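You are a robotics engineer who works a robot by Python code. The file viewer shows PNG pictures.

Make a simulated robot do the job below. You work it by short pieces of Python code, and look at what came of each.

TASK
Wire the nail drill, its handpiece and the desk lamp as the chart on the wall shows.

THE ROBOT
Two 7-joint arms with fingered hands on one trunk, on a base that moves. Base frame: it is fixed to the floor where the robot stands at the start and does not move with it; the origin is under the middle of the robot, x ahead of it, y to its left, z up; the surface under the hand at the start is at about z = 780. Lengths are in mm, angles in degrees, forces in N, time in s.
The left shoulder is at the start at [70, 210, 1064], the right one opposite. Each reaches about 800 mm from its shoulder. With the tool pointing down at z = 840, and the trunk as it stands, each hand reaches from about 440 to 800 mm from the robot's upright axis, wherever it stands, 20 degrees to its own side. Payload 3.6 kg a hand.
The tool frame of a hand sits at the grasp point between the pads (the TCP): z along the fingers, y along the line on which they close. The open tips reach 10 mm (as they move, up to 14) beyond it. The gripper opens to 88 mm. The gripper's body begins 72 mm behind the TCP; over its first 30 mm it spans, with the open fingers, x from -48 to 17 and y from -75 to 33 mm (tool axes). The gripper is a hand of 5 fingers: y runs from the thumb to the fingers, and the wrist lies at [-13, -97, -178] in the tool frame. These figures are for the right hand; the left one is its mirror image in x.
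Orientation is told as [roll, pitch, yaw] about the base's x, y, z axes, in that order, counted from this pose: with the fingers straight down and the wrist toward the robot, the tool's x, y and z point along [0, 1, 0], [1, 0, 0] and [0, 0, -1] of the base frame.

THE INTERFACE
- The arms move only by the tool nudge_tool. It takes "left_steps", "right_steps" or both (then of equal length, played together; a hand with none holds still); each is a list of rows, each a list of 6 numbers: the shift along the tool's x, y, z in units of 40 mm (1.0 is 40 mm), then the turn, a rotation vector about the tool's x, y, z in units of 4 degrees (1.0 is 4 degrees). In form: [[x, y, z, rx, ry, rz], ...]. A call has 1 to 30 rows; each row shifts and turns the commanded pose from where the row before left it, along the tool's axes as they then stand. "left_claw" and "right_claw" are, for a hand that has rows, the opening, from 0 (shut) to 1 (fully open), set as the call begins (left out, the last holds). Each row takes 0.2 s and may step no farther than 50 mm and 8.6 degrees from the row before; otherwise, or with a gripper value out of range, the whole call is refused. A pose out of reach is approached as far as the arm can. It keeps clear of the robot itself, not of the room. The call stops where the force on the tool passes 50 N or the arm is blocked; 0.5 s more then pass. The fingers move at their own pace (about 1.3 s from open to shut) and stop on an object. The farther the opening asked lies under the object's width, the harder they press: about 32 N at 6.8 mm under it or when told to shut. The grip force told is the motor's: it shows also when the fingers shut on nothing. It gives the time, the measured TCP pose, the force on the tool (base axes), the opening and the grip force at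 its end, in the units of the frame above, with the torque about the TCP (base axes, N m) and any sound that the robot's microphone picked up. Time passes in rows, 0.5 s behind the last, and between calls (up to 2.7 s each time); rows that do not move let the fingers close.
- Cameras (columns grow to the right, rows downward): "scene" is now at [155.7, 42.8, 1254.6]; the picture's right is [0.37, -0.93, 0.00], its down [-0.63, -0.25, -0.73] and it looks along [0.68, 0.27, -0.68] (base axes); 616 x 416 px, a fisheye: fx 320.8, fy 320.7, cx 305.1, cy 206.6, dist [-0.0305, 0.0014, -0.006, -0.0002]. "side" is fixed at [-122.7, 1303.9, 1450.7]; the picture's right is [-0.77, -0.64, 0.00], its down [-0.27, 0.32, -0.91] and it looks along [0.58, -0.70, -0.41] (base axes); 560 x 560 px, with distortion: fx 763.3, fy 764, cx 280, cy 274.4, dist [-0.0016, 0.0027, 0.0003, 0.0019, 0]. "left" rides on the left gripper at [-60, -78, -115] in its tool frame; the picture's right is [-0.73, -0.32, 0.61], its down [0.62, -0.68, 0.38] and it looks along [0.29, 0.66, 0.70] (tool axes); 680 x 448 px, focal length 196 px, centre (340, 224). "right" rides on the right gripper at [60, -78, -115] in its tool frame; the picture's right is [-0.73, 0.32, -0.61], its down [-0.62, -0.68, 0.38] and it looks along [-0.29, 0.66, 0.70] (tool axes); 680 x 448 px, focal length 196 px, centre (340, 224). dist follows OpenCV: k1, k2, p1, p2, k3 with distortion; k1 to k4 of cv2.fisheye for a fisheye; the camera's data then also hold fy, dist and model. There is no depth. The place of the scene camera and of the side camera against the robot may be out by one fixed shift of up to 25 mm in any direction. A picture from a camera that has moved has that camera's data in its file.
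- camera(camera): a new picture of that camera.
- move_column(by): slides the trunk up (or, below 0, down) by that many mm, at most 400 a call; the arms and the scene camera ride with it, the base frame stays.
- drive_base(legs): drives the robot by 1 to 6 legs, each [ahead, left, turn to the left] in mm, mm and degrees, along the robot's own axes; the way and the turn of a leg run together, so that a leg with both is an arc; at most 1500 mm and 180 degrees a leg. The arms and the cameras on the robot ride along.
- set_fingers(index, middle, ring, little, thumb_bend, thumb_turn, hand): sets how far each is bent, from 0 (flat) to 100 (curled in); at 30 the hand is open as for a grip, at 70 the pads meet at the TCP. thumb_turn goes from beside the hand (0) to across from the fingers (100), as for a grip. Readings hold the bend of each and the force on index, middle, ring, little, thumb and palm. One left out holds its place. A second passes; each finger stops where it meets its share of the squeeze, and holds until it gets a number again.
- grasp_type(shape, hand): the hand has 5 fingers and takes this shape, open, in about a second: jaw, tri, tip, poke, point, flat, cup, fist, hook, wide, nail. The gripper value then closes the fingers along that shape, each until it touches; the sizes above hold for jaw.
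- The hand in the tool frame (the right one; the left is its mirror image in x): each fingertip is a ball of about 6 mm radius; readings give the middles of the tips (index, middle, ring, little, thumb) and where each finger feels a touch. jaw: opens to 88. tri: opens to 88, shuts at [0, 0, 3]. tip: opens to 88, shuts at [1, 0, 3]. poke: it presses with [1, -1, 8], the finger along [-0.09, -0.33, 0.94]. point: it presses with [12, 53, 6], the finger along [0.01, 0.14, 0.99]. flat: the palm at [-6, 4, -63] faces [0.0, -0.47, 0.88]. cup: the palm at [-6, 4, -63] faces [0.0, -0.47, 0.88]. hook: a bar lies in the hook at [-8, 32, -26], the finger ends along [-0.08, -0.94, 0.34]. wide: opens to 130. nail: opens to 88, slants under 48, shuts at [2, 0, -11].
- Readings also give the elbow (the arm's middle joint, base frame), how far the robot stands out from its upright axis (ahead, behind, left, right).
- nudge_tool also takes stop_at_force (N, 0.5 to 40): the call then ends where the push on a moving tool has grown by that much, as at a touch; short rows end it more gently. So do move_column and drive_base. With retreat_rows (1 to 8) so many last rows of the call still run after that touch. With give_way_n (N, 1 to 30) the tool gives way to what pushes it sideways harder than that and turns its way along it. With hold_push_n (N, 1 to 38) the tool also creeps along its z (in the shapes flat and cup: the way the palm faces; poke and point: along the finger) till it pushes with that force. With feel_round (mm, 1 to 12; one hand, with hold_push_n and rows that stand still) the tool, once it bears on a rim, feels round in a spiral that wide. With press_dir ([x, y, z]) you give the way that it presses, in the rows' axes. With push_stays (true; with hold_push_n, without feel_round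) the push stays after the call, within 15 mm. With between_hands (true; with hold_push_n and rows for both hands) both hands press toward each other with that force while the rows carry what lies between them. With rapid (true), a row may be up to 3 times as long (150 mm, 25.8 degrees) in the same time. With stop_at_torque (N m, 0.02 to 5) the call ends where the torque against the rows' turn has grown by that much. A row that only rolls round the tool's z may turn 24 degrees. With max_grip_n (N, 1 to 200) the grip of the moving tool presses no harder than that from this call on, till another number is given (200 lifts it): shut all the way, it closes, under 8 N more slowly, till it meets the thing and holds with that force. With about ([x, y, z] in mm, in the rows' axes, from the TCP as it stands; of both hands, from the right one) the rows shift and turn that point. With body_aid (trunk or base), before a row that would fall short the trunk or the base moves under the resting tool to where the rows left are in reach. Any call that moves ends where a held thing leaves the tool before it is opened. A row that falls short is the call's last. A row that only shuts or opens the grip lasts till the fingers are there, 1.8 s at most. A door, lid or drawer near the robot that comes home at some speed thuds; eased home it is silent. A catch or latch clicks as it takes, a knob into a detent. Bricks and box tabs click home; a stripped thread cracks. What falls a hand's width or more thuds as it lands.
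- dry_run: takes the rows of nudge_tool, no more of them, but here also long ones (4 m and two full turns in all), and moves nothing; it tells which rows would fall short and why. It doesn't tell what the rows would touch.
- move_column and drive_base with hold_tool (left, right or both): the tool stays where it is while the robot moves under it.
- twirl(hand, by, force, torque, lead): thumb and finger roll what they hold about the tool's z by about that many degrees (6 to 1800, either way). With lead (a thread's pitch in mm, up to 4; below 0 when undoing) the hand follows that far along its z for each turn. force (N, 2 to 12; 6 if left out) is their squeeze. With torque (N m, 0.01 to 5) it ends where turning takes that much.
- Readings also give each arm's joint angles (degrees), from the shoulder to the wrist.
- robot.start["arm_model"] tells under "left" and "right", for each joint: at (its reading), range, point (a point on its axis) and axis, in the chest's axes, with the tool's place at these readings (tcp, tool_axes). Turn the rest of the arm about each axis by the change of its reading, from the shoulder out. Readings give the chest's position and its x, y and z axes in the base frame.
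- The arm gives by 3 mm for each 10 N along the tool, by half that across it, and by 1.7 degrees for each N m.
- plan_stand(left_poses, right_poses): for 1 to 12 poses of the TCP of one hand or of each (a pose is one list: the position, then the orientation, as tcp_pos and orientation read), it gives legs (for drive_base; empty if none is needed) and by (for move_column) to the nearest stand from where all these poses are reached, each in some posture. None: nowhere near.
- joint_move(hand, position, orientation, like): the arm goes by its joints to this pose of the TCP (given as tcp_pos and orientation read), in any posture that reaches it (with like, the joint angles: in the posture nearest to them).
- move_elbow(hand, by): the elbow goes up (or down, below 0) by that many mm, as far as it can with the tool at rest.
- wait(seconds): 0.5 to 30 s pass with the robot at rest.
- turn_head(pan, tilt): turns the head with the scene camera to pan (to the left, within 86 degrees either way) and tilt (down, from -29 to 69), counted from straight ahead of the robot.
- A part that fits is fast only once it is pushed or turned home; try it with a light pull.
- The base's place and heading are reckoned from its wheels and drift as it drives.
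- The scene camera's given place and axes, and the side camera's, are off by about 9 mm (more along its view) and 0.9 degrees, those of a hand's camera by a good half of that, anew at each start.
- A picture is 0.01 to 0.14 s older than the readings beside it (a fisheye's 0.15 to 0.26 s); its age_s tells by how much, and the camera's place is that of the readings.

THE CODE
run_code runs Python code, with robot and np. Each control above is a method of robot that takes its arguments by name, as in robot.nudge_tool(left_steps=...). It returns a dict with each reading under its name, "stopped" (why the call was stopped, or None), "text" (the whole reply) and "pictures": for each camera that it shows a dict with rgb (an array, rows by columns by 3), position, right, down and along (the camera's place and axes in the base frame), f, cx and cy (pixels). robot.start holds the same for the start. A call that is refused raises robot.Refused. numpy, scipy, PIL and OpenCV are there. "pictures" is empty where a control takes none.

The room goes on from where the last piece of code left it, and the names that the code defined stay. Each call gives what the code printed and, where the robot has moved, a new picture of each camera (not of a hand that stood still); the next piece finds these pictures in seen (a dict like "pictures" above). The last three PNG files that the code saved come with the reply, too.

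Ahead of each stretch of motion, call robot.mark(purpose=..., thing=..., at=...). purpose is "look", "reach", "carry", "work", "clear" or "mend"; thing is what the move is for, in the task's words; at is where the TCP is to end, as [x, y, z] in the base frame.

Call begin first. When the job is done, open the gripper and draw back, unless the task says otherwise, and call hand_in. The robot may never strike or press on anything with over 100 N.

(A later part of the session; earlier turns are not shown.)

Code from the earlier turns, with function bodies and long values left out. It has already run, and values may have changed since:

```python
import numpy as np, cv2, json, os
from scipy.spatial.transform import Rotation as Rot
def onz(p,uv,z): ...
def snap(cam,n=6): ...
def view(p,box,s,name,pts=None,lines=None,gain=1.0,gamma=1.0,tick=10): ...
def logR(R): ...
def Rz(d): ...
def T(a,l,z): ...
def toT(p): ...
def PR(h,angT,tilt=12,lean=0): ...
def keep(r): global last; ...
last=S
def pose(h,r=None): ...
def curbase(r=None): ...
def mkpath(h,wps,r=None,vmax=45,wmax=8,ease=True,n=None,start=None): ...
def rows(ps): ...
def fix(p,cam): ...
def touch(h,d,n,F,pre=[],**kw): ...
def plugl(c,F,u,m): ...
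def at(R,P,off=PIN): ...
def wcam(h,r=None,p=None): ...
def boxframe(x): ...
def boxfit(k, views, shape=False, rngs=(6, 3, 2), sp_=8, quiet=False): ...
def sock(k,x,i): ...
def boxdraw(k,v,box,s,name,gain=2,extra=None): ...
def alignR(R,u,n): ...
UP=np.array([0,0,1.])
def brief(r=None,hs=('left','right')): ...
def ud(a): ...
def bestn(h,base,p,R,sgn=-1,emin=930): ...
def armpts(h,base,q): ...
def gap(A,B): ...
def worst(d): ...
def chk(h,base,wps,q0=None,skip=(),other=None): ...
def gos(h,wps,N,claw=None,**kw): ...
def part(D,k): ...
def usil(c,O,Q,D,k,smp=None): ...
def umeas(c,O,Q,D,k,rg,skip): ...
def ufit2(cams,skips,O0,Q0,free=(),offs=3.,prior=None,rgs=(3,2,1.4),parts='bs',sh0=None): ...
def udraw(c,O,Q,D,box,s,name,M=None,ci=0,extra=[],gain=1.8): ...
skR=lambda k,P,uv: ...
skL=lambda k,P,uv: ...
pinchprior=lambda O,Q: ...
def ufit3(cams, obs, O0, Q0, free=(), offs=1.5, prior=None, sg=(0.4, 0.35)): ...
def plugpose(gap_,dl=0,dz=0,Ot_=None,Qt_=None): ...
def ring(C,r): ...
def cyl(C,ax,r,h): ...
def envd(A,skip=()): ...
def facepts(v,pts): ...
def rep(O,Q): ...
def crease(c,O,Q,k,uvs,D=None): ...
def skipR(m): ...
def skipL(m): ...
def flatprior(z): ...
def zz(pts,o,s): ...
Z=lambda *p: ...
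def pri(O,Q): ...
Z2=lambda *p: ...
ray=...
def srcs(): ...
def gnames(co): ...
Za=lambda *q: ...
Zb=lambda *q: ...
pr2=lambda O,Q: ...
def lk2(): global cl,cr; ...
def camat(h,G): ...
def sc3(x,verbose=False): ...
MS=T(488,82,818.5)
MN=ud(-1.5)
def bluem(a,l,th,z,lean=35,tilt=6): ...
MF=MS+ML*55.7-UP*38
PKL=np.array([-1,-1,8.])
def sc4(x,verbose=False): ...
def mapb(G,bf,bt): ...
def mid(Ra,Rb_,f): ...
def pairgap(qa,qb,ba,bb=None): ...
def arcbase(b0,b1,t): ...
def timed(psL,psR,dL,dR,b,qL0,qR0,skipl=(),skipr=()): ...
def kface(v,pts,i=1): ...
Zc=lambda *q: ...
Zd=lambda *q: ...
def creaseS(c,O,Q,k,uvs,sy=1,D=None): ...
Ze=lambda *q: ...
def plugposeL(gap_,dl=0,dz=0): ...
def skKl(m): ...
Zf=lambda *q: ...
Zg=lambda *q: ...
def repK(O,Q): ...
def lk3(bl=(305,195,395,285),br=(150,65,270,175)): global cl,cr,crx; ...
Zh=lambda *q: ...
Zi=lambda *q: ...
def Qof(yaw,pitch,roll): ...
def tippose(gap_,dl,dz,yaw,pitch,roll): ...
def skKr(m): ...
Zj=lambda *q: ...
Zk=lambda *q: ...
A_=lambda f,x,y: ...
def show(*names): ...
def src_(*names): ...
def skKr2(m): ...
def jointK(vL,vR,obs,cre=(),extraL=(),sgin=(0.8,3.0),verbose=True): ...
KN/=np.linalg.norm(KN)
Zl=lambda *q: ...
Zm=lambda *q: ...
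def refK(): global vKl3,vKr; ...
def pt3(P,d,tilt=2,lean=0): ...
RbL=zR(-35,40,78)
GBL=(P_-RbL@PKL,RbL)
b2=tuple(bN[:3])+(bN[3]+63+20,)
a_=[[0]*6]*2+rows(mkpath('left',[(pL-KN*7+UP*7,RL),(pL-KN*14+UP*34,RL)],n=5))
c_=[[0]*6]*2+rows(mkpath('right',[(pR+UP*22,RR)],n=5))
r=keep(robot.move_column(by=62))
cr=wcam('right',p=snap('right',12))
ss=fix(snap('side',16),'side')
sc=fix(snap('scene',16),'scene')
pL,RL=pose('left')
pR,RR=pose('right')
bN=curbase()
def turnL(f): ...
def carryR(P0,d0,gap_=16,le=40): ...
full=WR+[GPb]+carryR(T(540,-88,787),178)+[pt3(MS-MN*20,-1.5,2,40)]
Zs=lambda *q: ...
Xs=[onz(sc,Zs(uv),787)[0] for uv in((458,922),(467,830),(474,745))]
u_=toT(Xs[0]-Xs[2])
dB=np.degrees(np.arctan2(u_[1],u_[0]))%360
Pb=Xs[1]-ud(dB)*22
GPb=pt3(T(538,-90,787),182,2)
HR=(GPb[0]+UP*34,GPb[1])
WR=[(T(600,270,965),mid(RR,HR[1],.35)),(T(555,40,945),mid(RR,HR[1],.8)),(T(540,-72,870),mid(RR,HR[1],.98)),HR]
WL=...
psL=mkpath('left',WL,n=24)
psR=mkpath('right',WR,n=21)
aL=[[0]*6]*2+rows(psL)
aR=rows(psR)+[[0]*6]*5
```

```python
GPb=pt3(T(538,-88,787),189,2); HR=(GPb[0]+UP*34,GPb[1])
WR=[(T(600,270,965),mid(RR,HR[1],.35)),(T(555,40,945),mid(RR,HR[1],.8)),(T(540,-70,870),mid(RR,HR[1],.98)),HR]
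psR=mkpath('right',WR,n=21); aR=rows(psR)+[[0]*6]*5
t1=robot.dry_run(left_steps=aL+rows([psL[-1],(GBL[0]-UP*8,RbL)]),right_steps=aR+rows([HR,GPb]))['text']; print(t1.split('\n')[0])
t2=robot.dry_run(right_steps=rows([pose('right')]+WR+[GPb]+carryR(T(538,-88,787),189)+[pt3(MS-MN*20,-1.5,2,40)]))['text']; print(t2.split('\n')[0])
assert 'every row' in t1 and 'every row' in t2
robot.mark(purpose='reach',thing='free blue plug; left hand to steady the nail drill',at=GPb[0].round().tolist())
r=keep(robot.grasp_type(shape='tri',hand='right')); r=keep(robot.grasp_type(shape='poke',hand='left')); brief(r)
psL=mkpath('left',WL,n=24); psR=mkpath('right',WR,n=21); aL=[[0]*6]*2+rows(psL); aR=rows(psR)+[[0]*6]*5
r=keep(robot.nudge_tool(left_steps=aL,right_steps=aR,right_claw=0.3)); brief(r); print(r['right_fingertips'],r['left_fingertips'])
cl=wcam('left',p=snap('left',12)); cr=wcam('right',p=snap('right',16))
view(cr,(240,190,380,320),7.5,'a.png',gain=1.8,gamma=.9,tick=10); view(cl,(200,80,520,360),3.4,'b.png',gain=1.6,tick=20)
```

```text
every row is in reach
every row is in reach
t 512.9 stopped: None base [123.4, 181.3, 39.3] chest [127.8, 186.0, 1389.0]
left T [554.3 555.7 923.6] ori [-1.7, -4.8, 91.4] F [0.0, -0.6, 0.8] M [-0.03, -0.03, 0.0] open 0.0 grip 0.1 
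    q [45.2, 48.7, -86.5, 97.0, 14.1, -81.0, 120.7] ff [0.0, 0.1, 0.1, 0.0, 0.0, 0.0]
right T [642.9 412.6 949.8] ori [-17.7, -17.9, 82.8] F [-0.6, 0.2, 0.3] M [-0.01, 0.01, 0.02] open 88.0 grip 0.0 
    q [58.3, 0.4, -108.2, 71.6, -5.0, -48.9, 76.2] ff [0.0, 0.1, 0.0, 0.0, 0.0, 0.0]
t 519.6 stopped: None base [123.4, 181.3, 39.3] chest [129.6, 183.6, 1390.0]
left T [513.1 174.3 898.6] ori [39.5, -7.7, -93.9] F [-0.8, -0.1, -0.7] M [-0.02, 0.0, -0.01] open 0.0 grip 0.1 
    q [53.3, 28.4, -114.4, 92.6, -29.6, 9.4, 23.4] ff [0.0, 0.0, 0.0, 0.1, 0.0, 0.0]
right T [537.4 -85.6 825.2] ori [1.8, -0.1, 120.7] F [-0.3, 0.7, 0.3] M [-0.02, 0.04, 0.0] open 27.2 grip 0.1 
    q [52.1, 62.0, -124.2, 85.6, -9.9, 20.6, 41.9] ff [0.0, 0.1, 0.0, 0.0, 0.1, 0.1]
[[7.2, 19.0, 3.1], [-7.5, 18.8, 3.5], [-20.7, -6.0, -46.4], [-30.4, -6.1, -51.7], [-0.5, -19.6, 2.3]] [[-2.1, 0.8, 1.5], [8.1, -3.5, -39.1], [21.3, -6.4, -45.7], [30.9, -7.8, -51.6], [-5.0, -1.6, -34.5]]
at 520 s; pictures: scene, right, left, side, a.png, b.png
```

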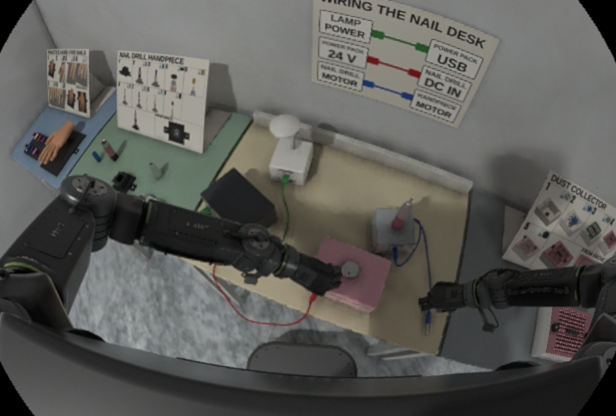

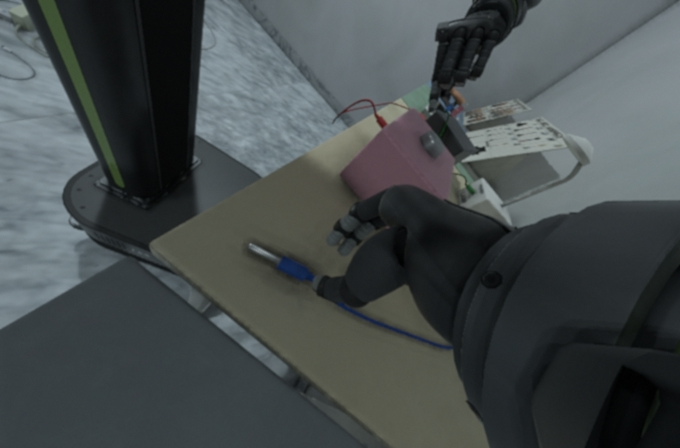

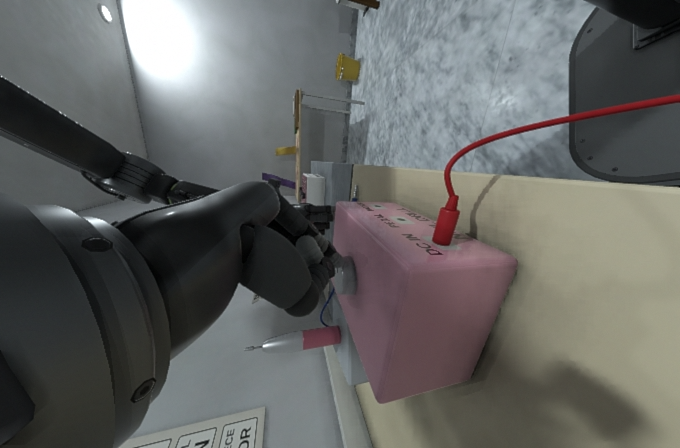

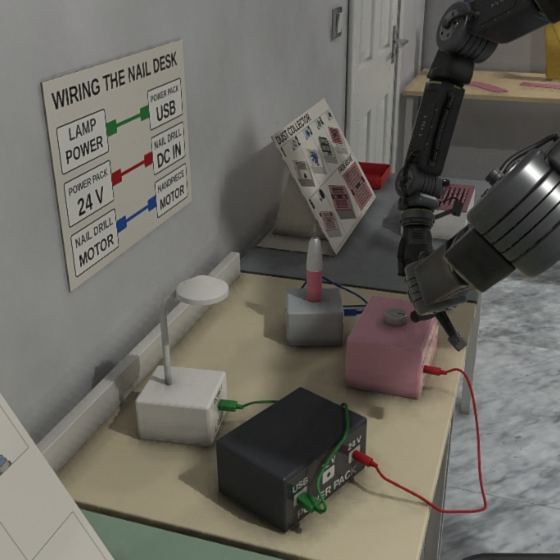

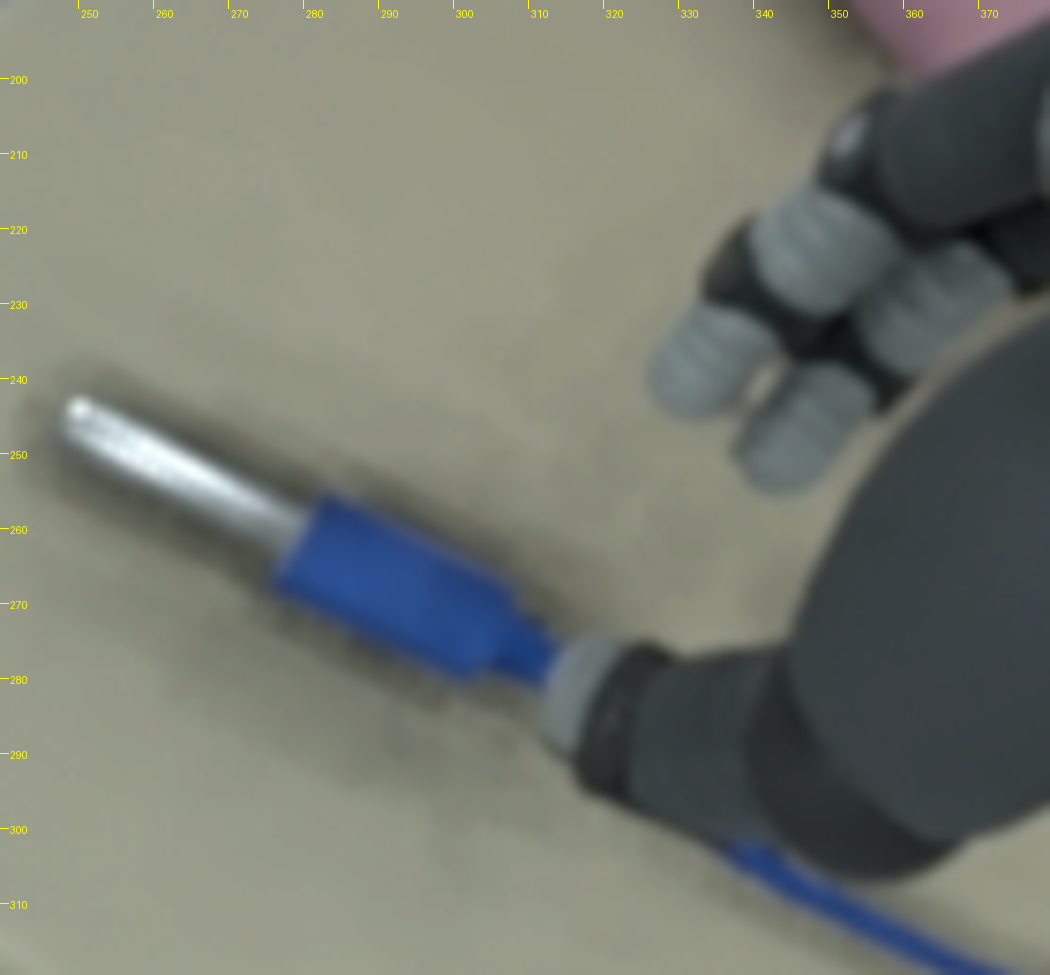

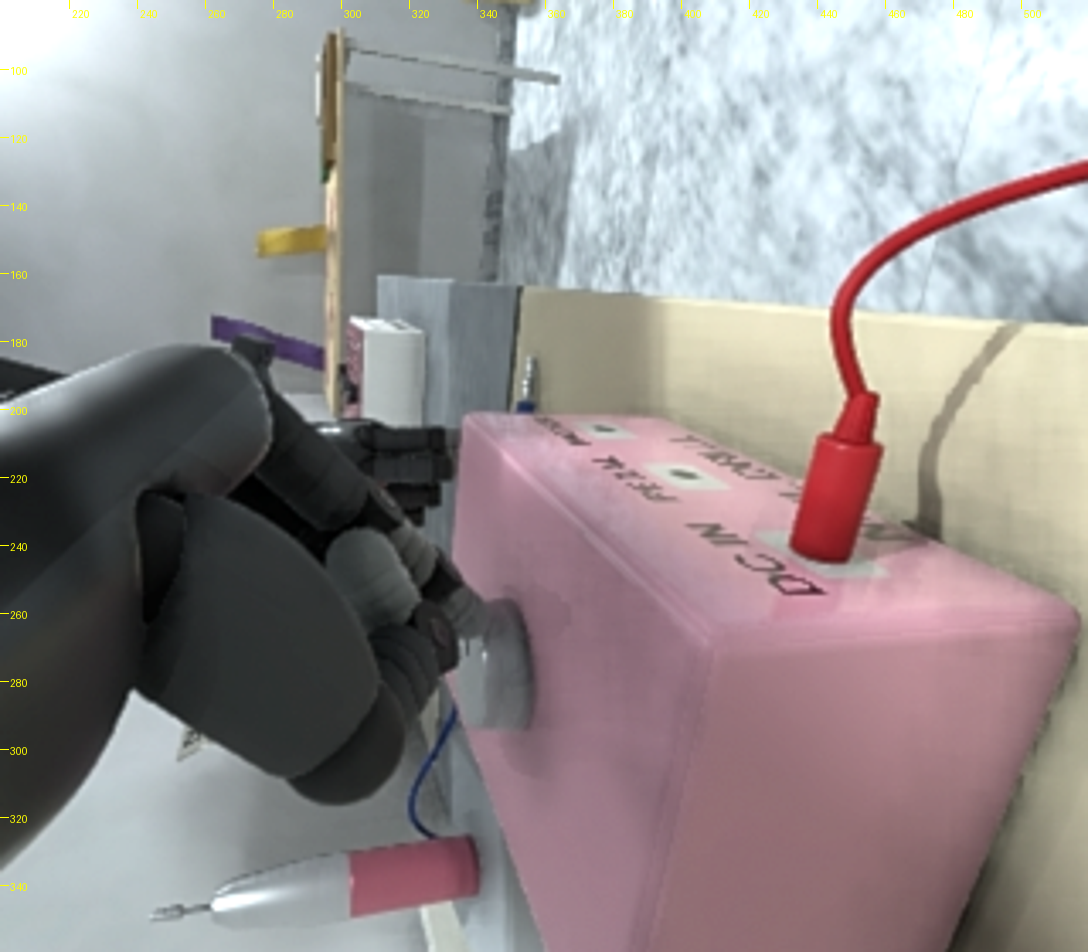

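```python
Zb=lambda *q:zz(q,(240,190),7.5); p,R=pose('right')
for z in(786,787):
    Xs=[onz(cr,Zb(uv),z)[0] for uv in((68,416),(298,537),(492,636))]; u_=Xs[0]-Xs[2]; dB=np.degrees(np.arctan2(*toT(u_)[[1,0]]))%360
    print(z,toT(np.array(Xs)).round(1).tolist(),'len',np.linalg.norm(Xs[0]-Xs[1]).round(1),np.linalg.norm(Xs[1]-Xs[2]).round(1),'dir',dB.round(1))
for nm,uv,t in(('index',(698,375),0),('middle',(783,452),1),('thumb',(600,695),4)):
    d=R.T@ray(cr,Zb(uv)[0])[0]; o=R.T@(cr['position']-p); t0=np.array(r['right_fingertips'][t]); print(nm,(o+d*((t0-o)@d)).round(1),'at read z',(o+d*(t0[2]-o[2])/d[2]).round(1),t0)
x0=np.r_[MF,-1.5,0,0]
vPl=dict(c=cl,x=x0.copy(),skip=lambda m:(m[1][0]<345 and 235<m[1][1]<300) or (425<m[1][0]<480 and m[1][1]<240) or (348<m[1][0]<360 and m[1][1]<205)); boxfit('P',[vPl],rngs=(10,6,3,2,1.5),sp_=8)
boxdraw('P',vPl,(310,170,540,420),4.2,'b.png',gain=1.6); view(cl,(350,190,420,235),15,'a.png',gain=1.4,tick=5)
```

```text
786 [[480.0, -103.9, 786.0], [507.1, -96.4, 786.0], [532.5, -89.1, 786.0]] len 28.2 26.4 dir 195.7
787 [[480.1, -104.3, 787.0], [507.0, -96.9, 787.0], [532.2, -89.6, 787.0]] len 28.0 26.2 dir 195.7
index [ 9.3 19.8  3.3] at read z [ 9.4 19.6  3.1] [ 7.2 19.   3.1]
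middle [-4.9 19.6  4.2] at read z [-4.5 19.   3.5] [-7.5 18.8  3.5]
thumb [  4.  -18.1   3.6] at read z [  4.6 -18.8   2.3] [ -0.5 -19.6   2.3]
 view 0 n 58 [490.28 138.87 782.92] [-1.83 -0.27 -0.03] sd [0.35 0.33 0.42 0.27]
at 520 s; pictures: b.png, a.png
```

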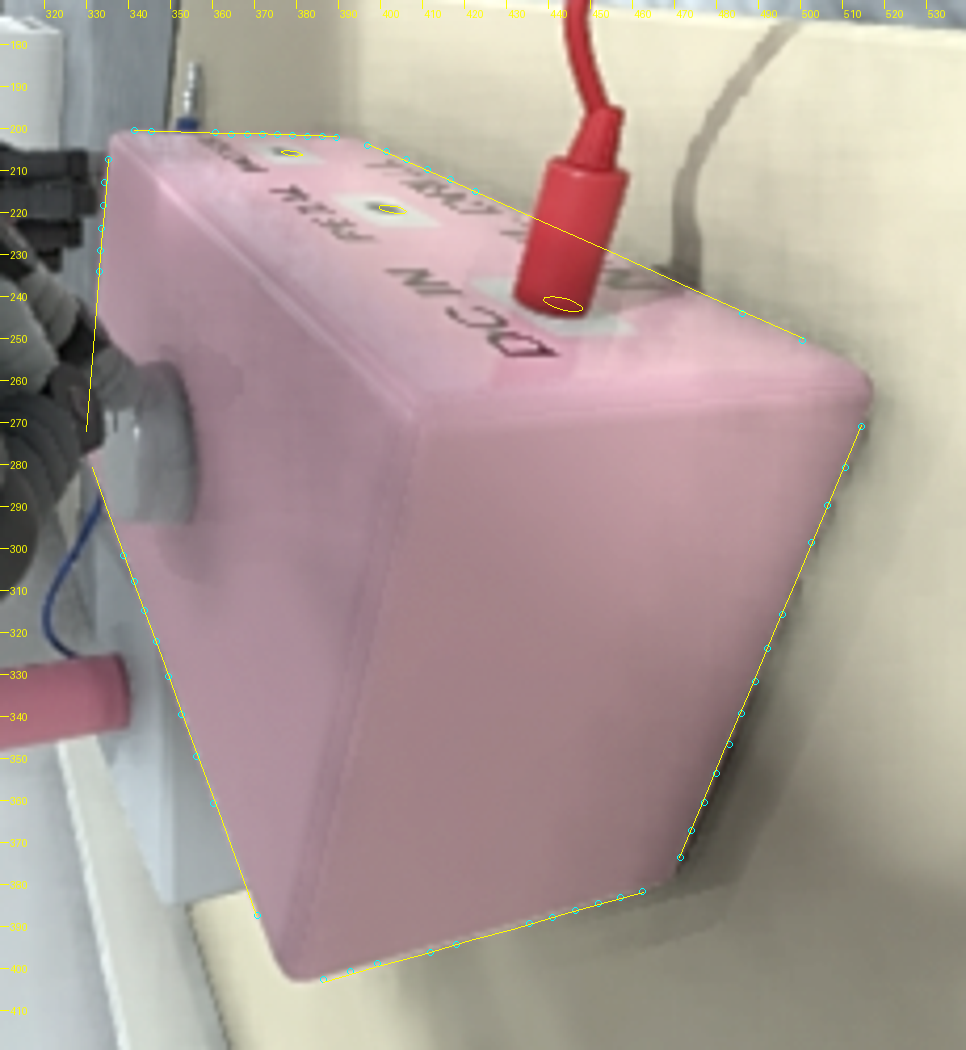

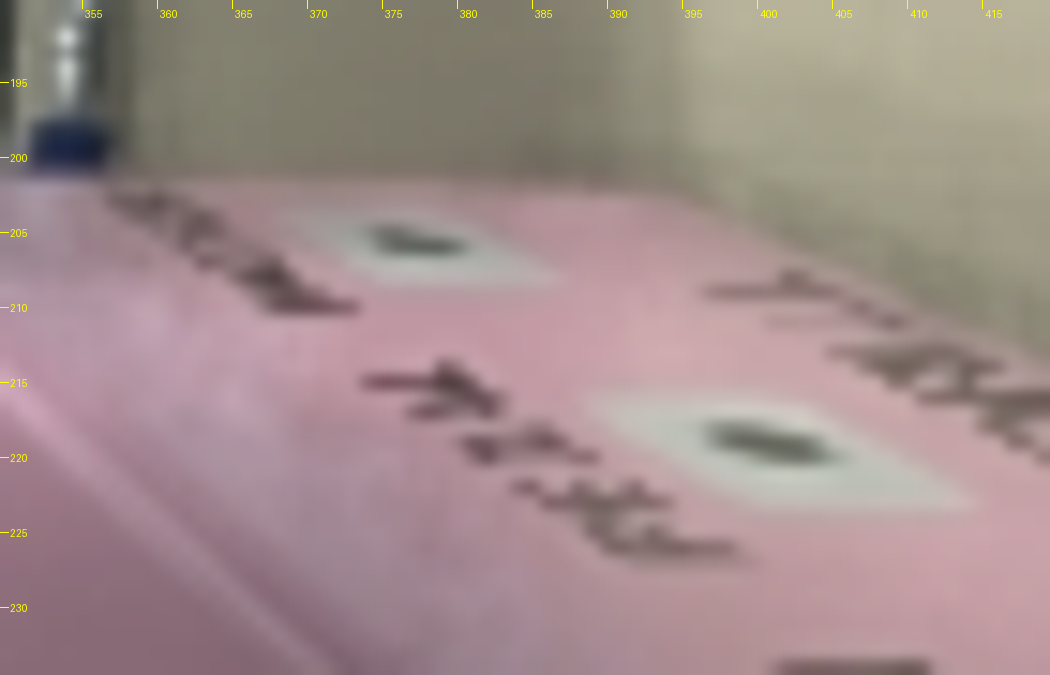

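```python
Xs=[onz(cr,Zb(uv),786.5)[0] for uv in((68,416),(298,537),(492,636))]; dB=195.7; rearB=(Xs[1]+Xs[2])/2-ud(dB)*13.1
Rb3=PR('right',dB,0,0); GPb=at(Rb3,rearB,np.array([-0.6,-0.8,4.])); print(toT(GPb[0]).round(1))
print(robot.dry_run(right_steps=rows([pose('right'),GPb]+carryR(GPb[0]-UP*4,dB)+[pt3(MS-MN*20,-1.5,0,40)]))['text'].split('\n')[0])
robot.mark(purpose='reach',thing='free blue plug',at=GPb[0].round().tolist())
G0_=GPb[0]*[1,1,0]
r=gos('right',[(G0_+UP*808,Rb3),(G0_+UP*796.5,Rb3)],7)
r=touch('right',np.r_[(G0_-pose('right')[0])[:2],-9],9,1.6); print(r.get('right_touch'),r['right_fingertips'])
cr=wcam('right',p=snap('right',16)); p,R=pose('right')
view(cr,(260,200,380,310),8.5,'a.png',gain=2,gamma=.9,tick=10,lines=plugl(cr,rearB+ud(dB)*26.2,ud(dB),dict(r=6.,L=26.2,pr=3.17,pl=29)))
```

```text
[531.5 -88.9 790.5]
every row is in reach
t 521.4 stopped: None base [123.4, 181.3, 39.3] chest [129.6, 183.5, 1390.0]
right T [532.8 -90.2 795.6] ori [-0.1, -0.1, 127.5] F [-0.4, 0.6, -0.1] M [-0.01, -0.01, -0.03] open 27.2 grip 0.0 
    q [46.3, 57.5, -120.8, 77.6, -10.5, 24.6, 35.3] ff [0.1, 0.0, 0.0, 0.1, 0.1, 0.0]
t 523.6 stopped: stopped in row 8 (right hand): the force on the tool changed by as much as was asked; the commanded pose now lies on the row's line, as far along as the tool got base [123.4, 181.3, 39.3] chest [129.8, 183.5, 1390.0]
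right T [531.7 -87.8 789.9] ori [-0.1, -0.1, 127.5] F [-0.8, 0.6, 0.0] M [-0.01, 0.02, -0.02] open 27.3 grip 0.1 
    q [45.0, 56.6, -119.9, 76.4, -10.0, 24.6, 34.7] ff [0.0, 0.0, 0.0, 0.1, 0.0, 0.1]
None [[7.2, 19.0, 3.1], [-7.5, 18.8, 3.5], [-20.7, -6.0, -46.4], [-30.4, -6.1, -51.7], [-0.5, -19.6, 2.3]]
at 524 s; pictures: scene, right, side, a.png
```

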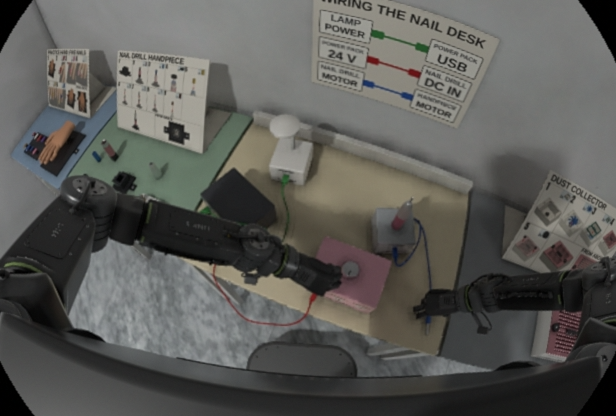

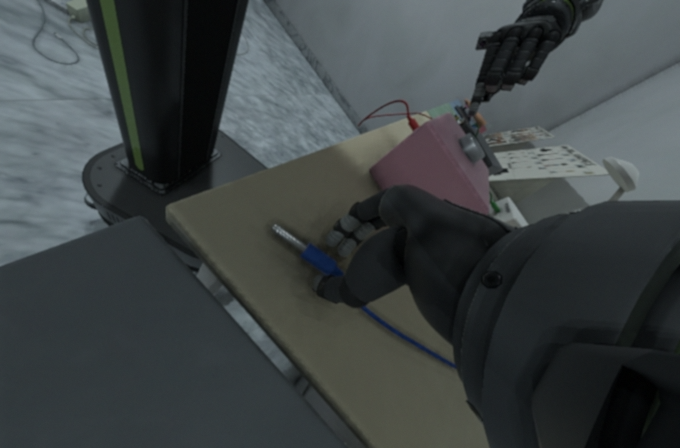

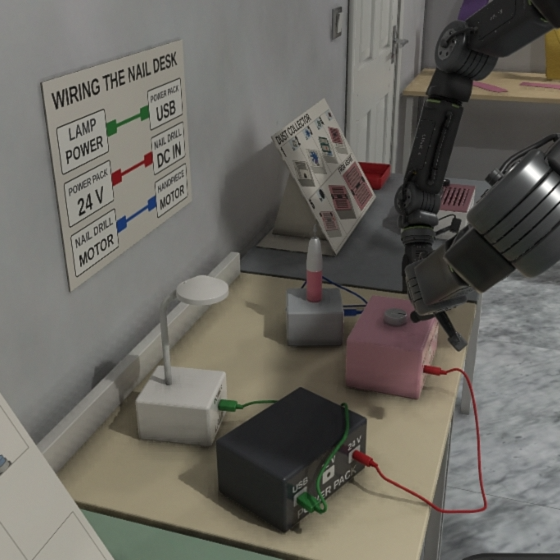

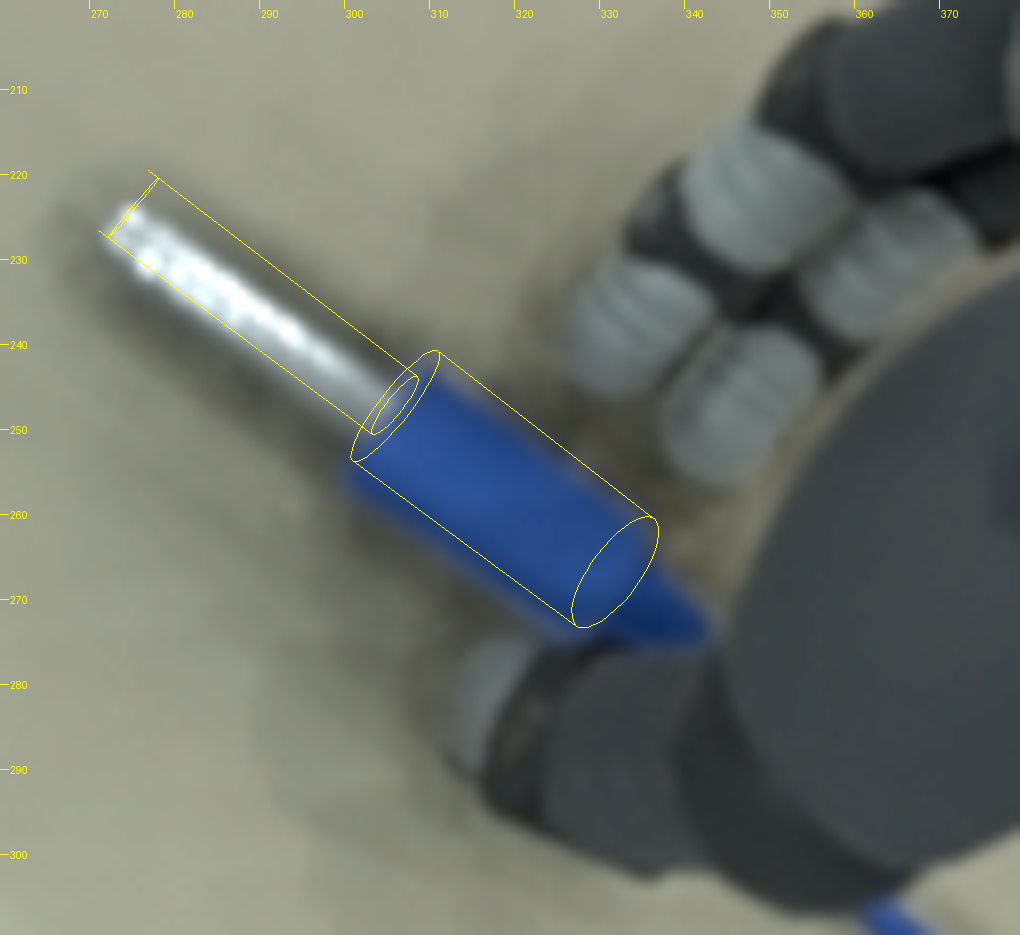

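```python
Zb=lambda *q:zz(q,(260,200),8.5)
for nm,uv in(('tip',(117,218)),('front',(382,430)),('rear',(607,587))): X_=onz(cr,Zb(uv),p[2]-3.6)[0]; print(nm,(R.T@(X_-p)).round(1))
rx=(R.T@(onz(cr,Zb((607,587)),p[2]-3.6)[0]-p))[0]; assert -1.8<rx<0.8
r=keep(robot.nudge_tool(right_steps=[[0]*6]*2,right_claw=0.0,max_grip_n=7)); brief(r,('right',)); print(r.get('right_touch'),r['right_fingertips'])
cr=wcam('right',p=snap('right',16)); p,R=pose('right')
view(cr,(260,200,380,310),8.5,'a.png',gain=2,gamma=.9,tick=10)
```

```text
tip [54.6 -3.4  3.5]
front [25.9 -4.4  3.5]
rear [-0.1 -3.5  3.6]
t 525.6 stopped: None base [123.4, 181.3, 39.3] chest [129.6, 183.5, 1390.0]
right T [531.7 -87.8 790. ] ori [-0.1, -0.1, 127.5] F [-0.5, 0.0, 0.1] M [-0.02, -0.01, -0.02] open 9.0 grip 6.3 
    q [45.0, 56.6, -119.9, 76.4, -10.0, 24.6, 34.7] ff [3.2, 2.9, 0.0, 0.1, 6.2, 0.0]
[[6.8, 5.9, 2.8], [-7.2, 3.7, 2.6], None, None, [-0.1, -6.8, 2.0]] [[7.0, 10.2, 2.8], [-8.8, 6.9, 2.4], [-21.2, -5.5, -51.2], [-30.9, -5.8, -56.1], [0.1, -11.8, 2.6]]
at 526 s; pictures: scene, right, side, a.png
```

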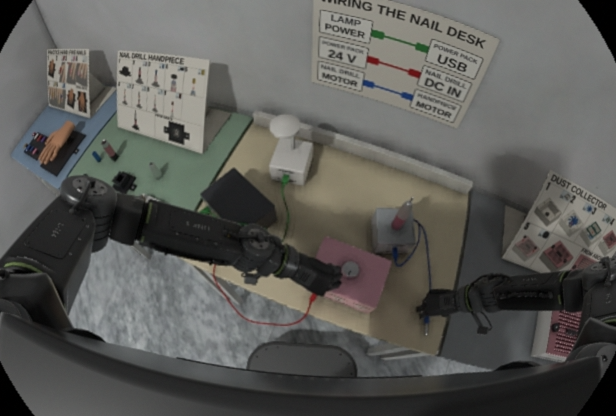

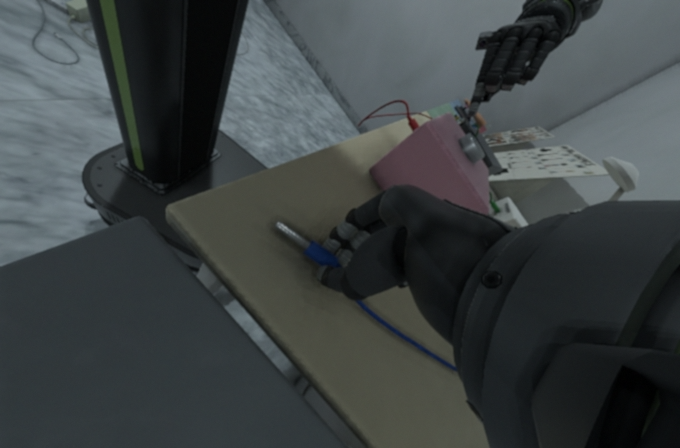

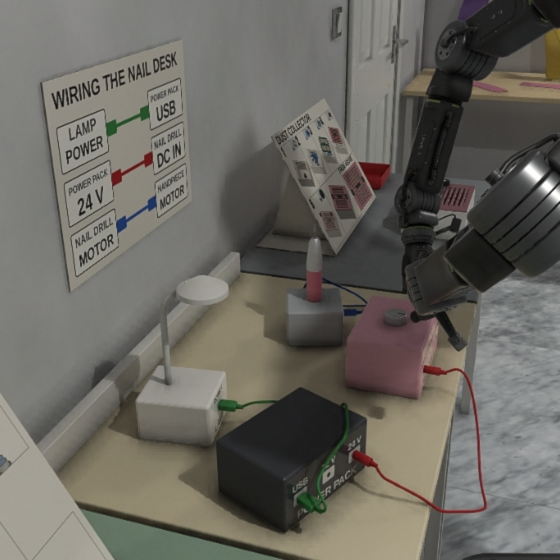

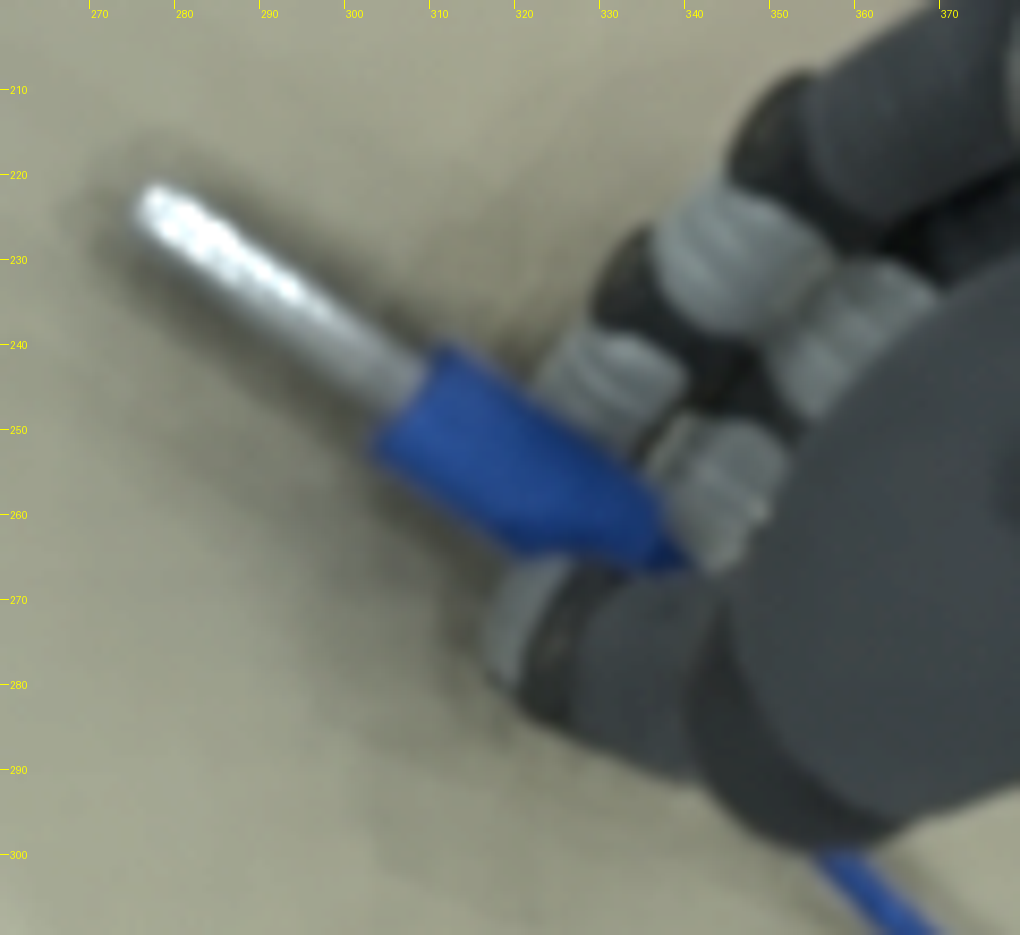

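```python
Xt=[R.T@(onz(cr,Zb(uv),p[2]-3.6)[0]-p) for uv in((146,201),(410,392),(632,540))]; print(np.round(Xt,1))
uB=Xt[0]-Xt[2]; uB/=np.linalg.norm(uB); FB=Xt[1].copy(); TIPB=FB+uB*29.5; print(uB)
MSl,MNl=sock('P',vPl['x'],-1); MNl[2]=0; MNl/=np.linalg.norm(MNl); MLl=np.cross(UP,MNl); print(toT(MSl),toT(MNl))
def insR(gap_,le=40,S=None,N=None,dl=0,dz=0):
    S=MSl if S is None else S; N=MNl if N is None else N
    R_=alignR(PR('right',-1.8,0,le),uB,N); return S-N*gap_+np.cross(UP,N)*dl+UP*dz-R_@TIPB,R_
Pz=p-UP*3.6
WC=[pt3(Pz+UP*20,dB-3,0),pt3(T(508,-78,828),148,0,4),pt3(T(463,-48,835),92,0,12),pt3(T(430,5,832),48,0,25),pt3(T(414,58,825),13,0,36),insR(18)]
OP,QP=boxframe(vPl['x']); bN=curbase()
for by in(35,20,10):
    P_=OP+QP@[25,by,88]; G_=(P_-RbL@PKL,RbL); s_=bestn('left',bN,*G_,sgn=0); AL=armpts('left',bN,s_[1]); AR=armpts('right',bN,np.array([43,36,-120,104,20,-56,-143.])); c_=camat('left',G_)
    print(by,toT(G_[0]).round(),'gap',round(gap(AL,AR)),worst(envd(AL,('pink',))),'cam',((c_['position']-MSl)@np.c_[MNl,MLl,UP]).round())
P_=OP+QP@[25,20,88]; GBL=(P_-RbL@PKL,RbL)
psR=mkpath('right',WC,n=30); psL=mkpath('left',[(GBL[0]+UP*7,RbL)],n=12); aR=rows(psR); aL=[[0]*6]*18+rows(psL)
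print(np.linalg.norm(np.array(aR)[:,3:],axis=1).max()*4)
print(robot.dry_run(left_steps=aL,right_steps=aR)['text'])
print(robot.dry_run(right_steps=rows([pose('right')]+WC+[insR(-32)]),left_steps=rows([pose('left')]+[GBL]*7))['text'])
```

```text
[[53.6 -0.4  3.5]
 [25.4  0.4  3.6]
 [-0.6  2.2  3.6]]
[ 1.   -0.05 -0.  ]
[488.55  83.37 821.18] [ 1.   -0.03  0.  ]
35 [513. 175. 878.] gap 47 ('knob', 31) cam [-53. 223.  94.]
20 [512. 160. 878.] gap 38 ('knob', 23) cam [-53. 208.  94.]
10 [512. 150. 878.] gap 33 ('knob', 18) cam [-53. 198.  94.]
7.182709029328698
every row is in reach
left fingertips at the last pose, as now bent (base frame): [[416.0, 338.0, 882.0], [398.0, 347.0, 920.0], [404.0, 352.0, 933.0], [408.0, 355.0, 943.0], [390.0, 345.0, 908.0]]
right fingertips at the last pose, as now bent (base frame): [[362.0, 228.0, 815.0], [347.0, 226.0, 818.0], [344.0, 199.0, 868.0], [337.0, 193.0, 872.0], [351.0, 242.0, 831.0]]
every row is in reach
left fingertips at the last pose, as now bent (base frame): [[416.0, 338.0, 875.0], [398.0, 347.0, 912.0], [404.0, 352.0, 926.0], [408.0, 355.0, 936.0], [390.0, 345.0, 901.0]]
right fingertips at the last pose, as now bent (base frame): [[409.0, 246.0, 816.0], [394.0, 243.0, 818.0], [391.0, 216.0, 868.0], [384.0, 211.0, 872.0], [398.0, 259.0, 831.0]]
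at 526 s; pictures: scene, side
```

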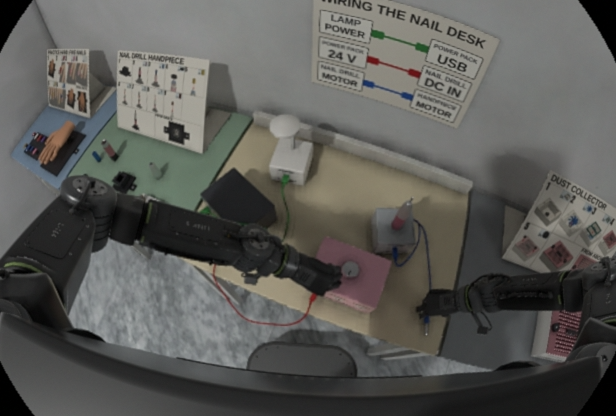

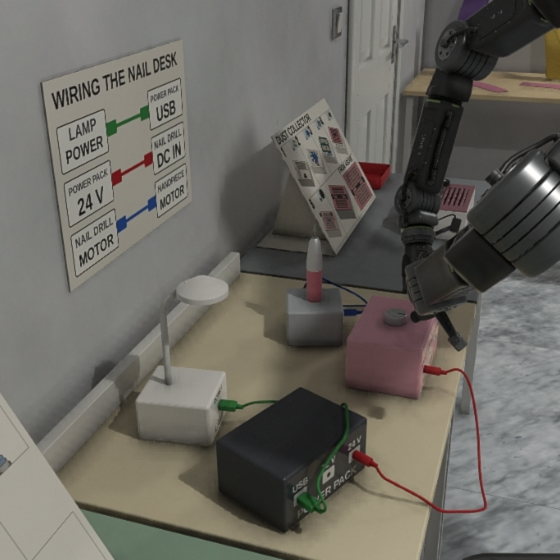

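```python
robot.mark(purpose='carry',thing='blue plug to the nail drill MOTOR socket',at=WC[-1][0].round().tolist())
r=keep(robot.nudge_tool(left_steps=aL,right_steps=aR,right_claw=0.0,max_grip_n=7.5)); brief(r); print(r.get('right_touch'),r['right_fingertips'])
cl=wcam('left',p=snap('left',12)); cr=wcam('right',p=snap('right',16)); p,R=pose('right')
BM=dict(r=6.,L=26.,pr=3.17,pl=29.5)
view(cr,(240,180,380,310),7.5,'a.png',gain=2,gamma=.9,tick=10,lines=plugl(cr,p+R@FB,R@uB,BM)); view(cl,(320,110,440,230),8,'b.png',gain=1.6,tick=10,lines=plugl(cl,p+R@FB,R@uB,BM))
```

```text
t 533.1 stopped: None base [123.4, 181.3, 39.3] chest [127.9, 182.9, 1388.0]
left T [511.3 159.8 885.3] ori [39.5, -7.7, -93.7] F [-0.5, -0.2, 0.3] M [0.0, 0.01, -0.01] open 0.0 grip 0.0 
    q [50.7, 25.6, -113.5, 89.1, -29.7, 9.3, 22.6] ff [0.1, 0.0, 0.1, 0.0, 0.0, 0.0]
right T [414.6  84.1 823.8] ori [-2.7, 39.9, -73.5] F [0.6, 0.4, -0.9] M [-0.01, 0.03, 0.0] open 8.9 grip 7.2 
    q [-31.1, 11.6, -22.2, 110.1, 1.5, -76.4, 135.5] ff [2.9, 2.7, 0.0, 0.1, 5.7, 0.1]
[[7.1, 6.3, 2.7], [-6.9, 2.7, 2.9], None, None, [-0.3, -7.5, 1.6]] [[7.0, 10.2, 2.8], [-8.8, 6.9, 2.4], [-20.6, -4.6, -54.8], [-31.2, -4.1, -60.3], [0.2, -10.5, 2.3]]
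at 533 s; pictures: scene, right, left, side, a.png, b.png
```

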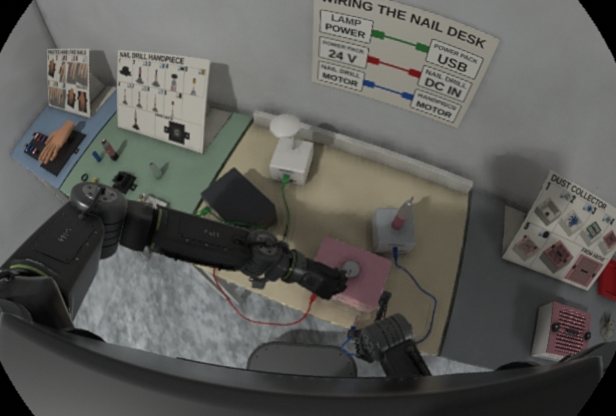

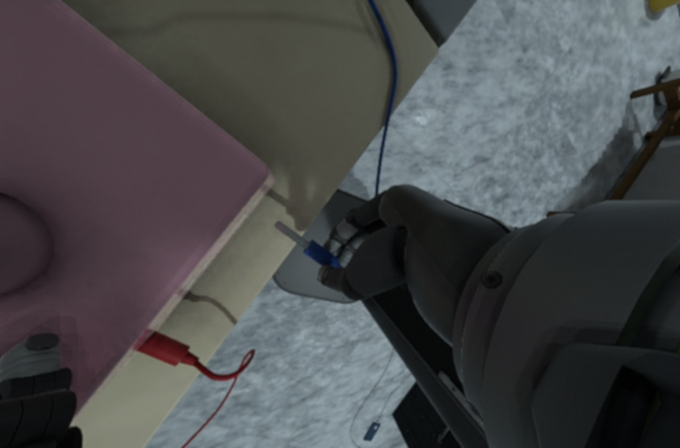

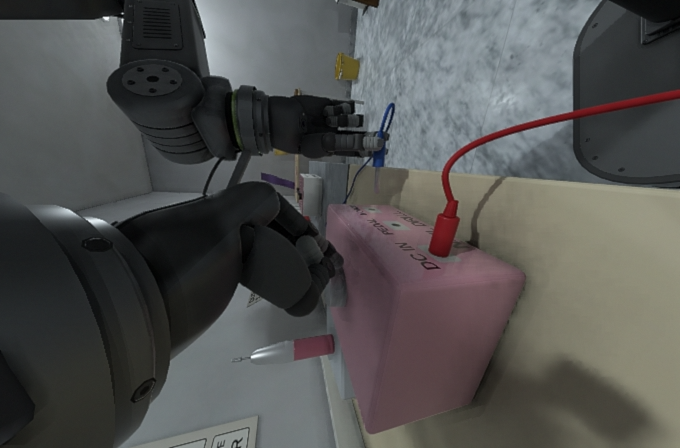

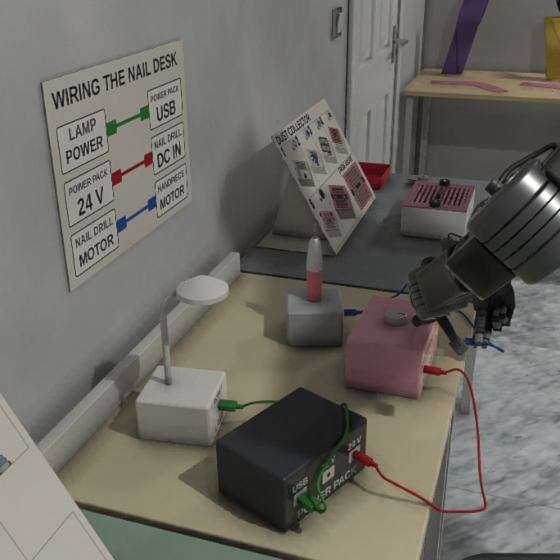

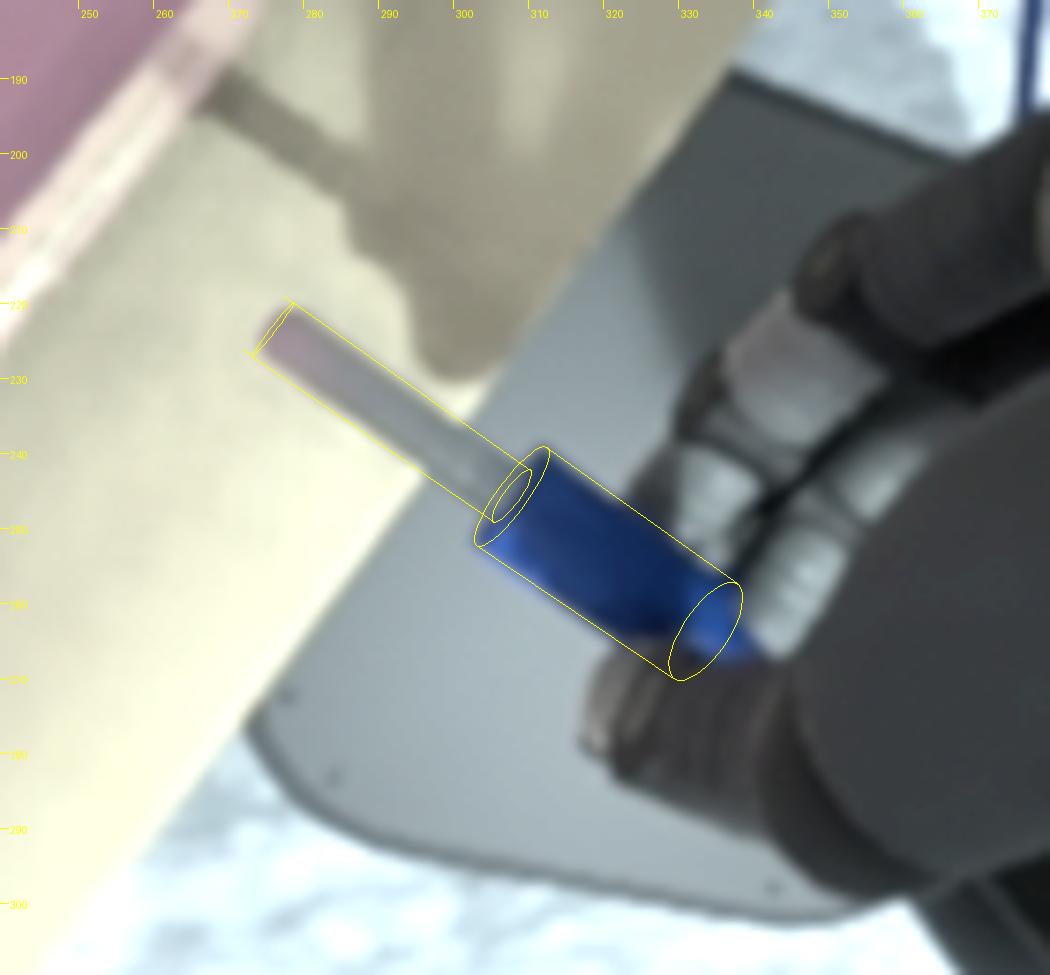

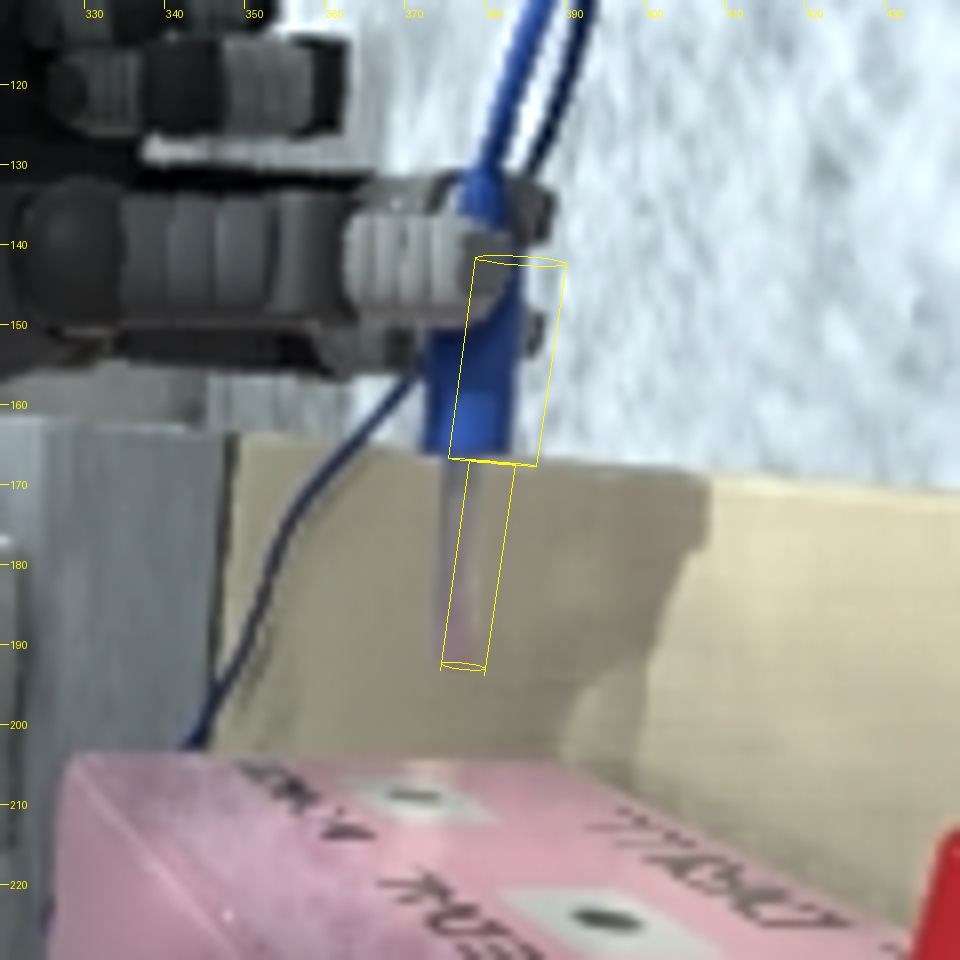

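```python
print(toT(last['right_elbow']),envd(armpts('right',curbase(),np.array(last['right_joint angles']))))
pL,RL=pose('left'); robot.mark(purpose='work',thing='steady the nail drill with the left finger',at=GBL[0].round().tolist())
r=touch('left',-UP*13,9,2.5); print(r.get('left_touch'))
pL,RL=pose('left')
r=keep(robot.nudge_tool(left_steps=[[0]*6]*5,hold_push_n=24,press_dir=(RL.T@-UP).tolist(),push_stays=True)); brief(r); print(r.get('left_touch'))
cl=wcam('left',p=snap('left',12)); cr=wcam('right',p=snap('right',16)); p,R=pose('right')
view(cr,(210,170,350,290),7.5,'a.png',gain=2,gamma=.9,tick=10); view(cl,(335,130,415,230),10,'b.png',gain=1.6,tick=5); view(cr,(0,0,400,448),2.3,'c.png',gain=1.8,tick=20)
```

```text
[ 205.03 -144.15 1116.3 ] {'head': np.float64(383.0343060608528), 'pole': np.float64(464.17910630440167), 'pen': np.float64(194.44582747700213), 'holder': np.float64(183.41084521669111), 'pink': np.float64(54.31939996379555), 'knob': np.float64(87.45604829437175), 'pack': np.float64(324.16536182229925), 'lamp': np.float64(396.57301995377503), 'wall': np.float64(464.8216210102008), 'rail': np.float64(453.9803298551554), 'desk': np.float64(44.0), 'board': np.float64(657.8686524034048), 'cone': np.float64(678.3421124909302), 'tray': np.float64(550.2468948053521)}
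t 534.9 stopped: stopped in row 7 (left hand): the force on the tool changed by as much as was asked; the commanded pose now lies on the row's line, as far along as the tool got base [123.4, 181.3, 39.3] chest [128.1, 183.0, 1388.0]
left T [511.  159.5 880.6] ori [39.5, -7.8, -93.9] F [1.1, -0.9, 0.6] M [0.01, 0.04, 0.02] open 0.0 grip 0.1 
    q [49.6, 25.2, -112.7, 87.8, -29.8, 9.9, 22.0] ff [0.4, 0.1, 0.1, 0.0, 0.0, 0.0]
[[-4.9, 3.5, 9.0], None, None, None, None]
t 536.6 stopped: None base [123.4, 181.3, 39.3] chest [125.1, 184.1, 1388.8]
left T [511.3 159.5 878.6] ori [40.1, -8.0, -94.1] F [-0.3, 1.3, 24.5] M [-0.1, -0.07, 0.04] open 0.0 grip 0.0 
    q [48.6, 25.3, -111.6, 87.0, -30.0, 10.8, 21.1] ff [23.5, 0.0, 0.0, 0.1, 0.0, 0.0]
right T [414.   83.6 823.4] ori [-2.4, 39.8, -73.4] F [0.5, 0.7, -0.9] M [0.02, 0.03, 0.04] open 8.9 grip 7.5 
    q [-31.1, 11.6, -22.1, 110.0, 1.5, -76.3, 135.5] ff [3.0, 2.6, 0.1, 0.1, 5.8, 0.0]
[[-3.8, 2.9, 8.4], None, None, None, None]
at 537 s; pictures: scene, left, side, a.png, b.png, c.png
```

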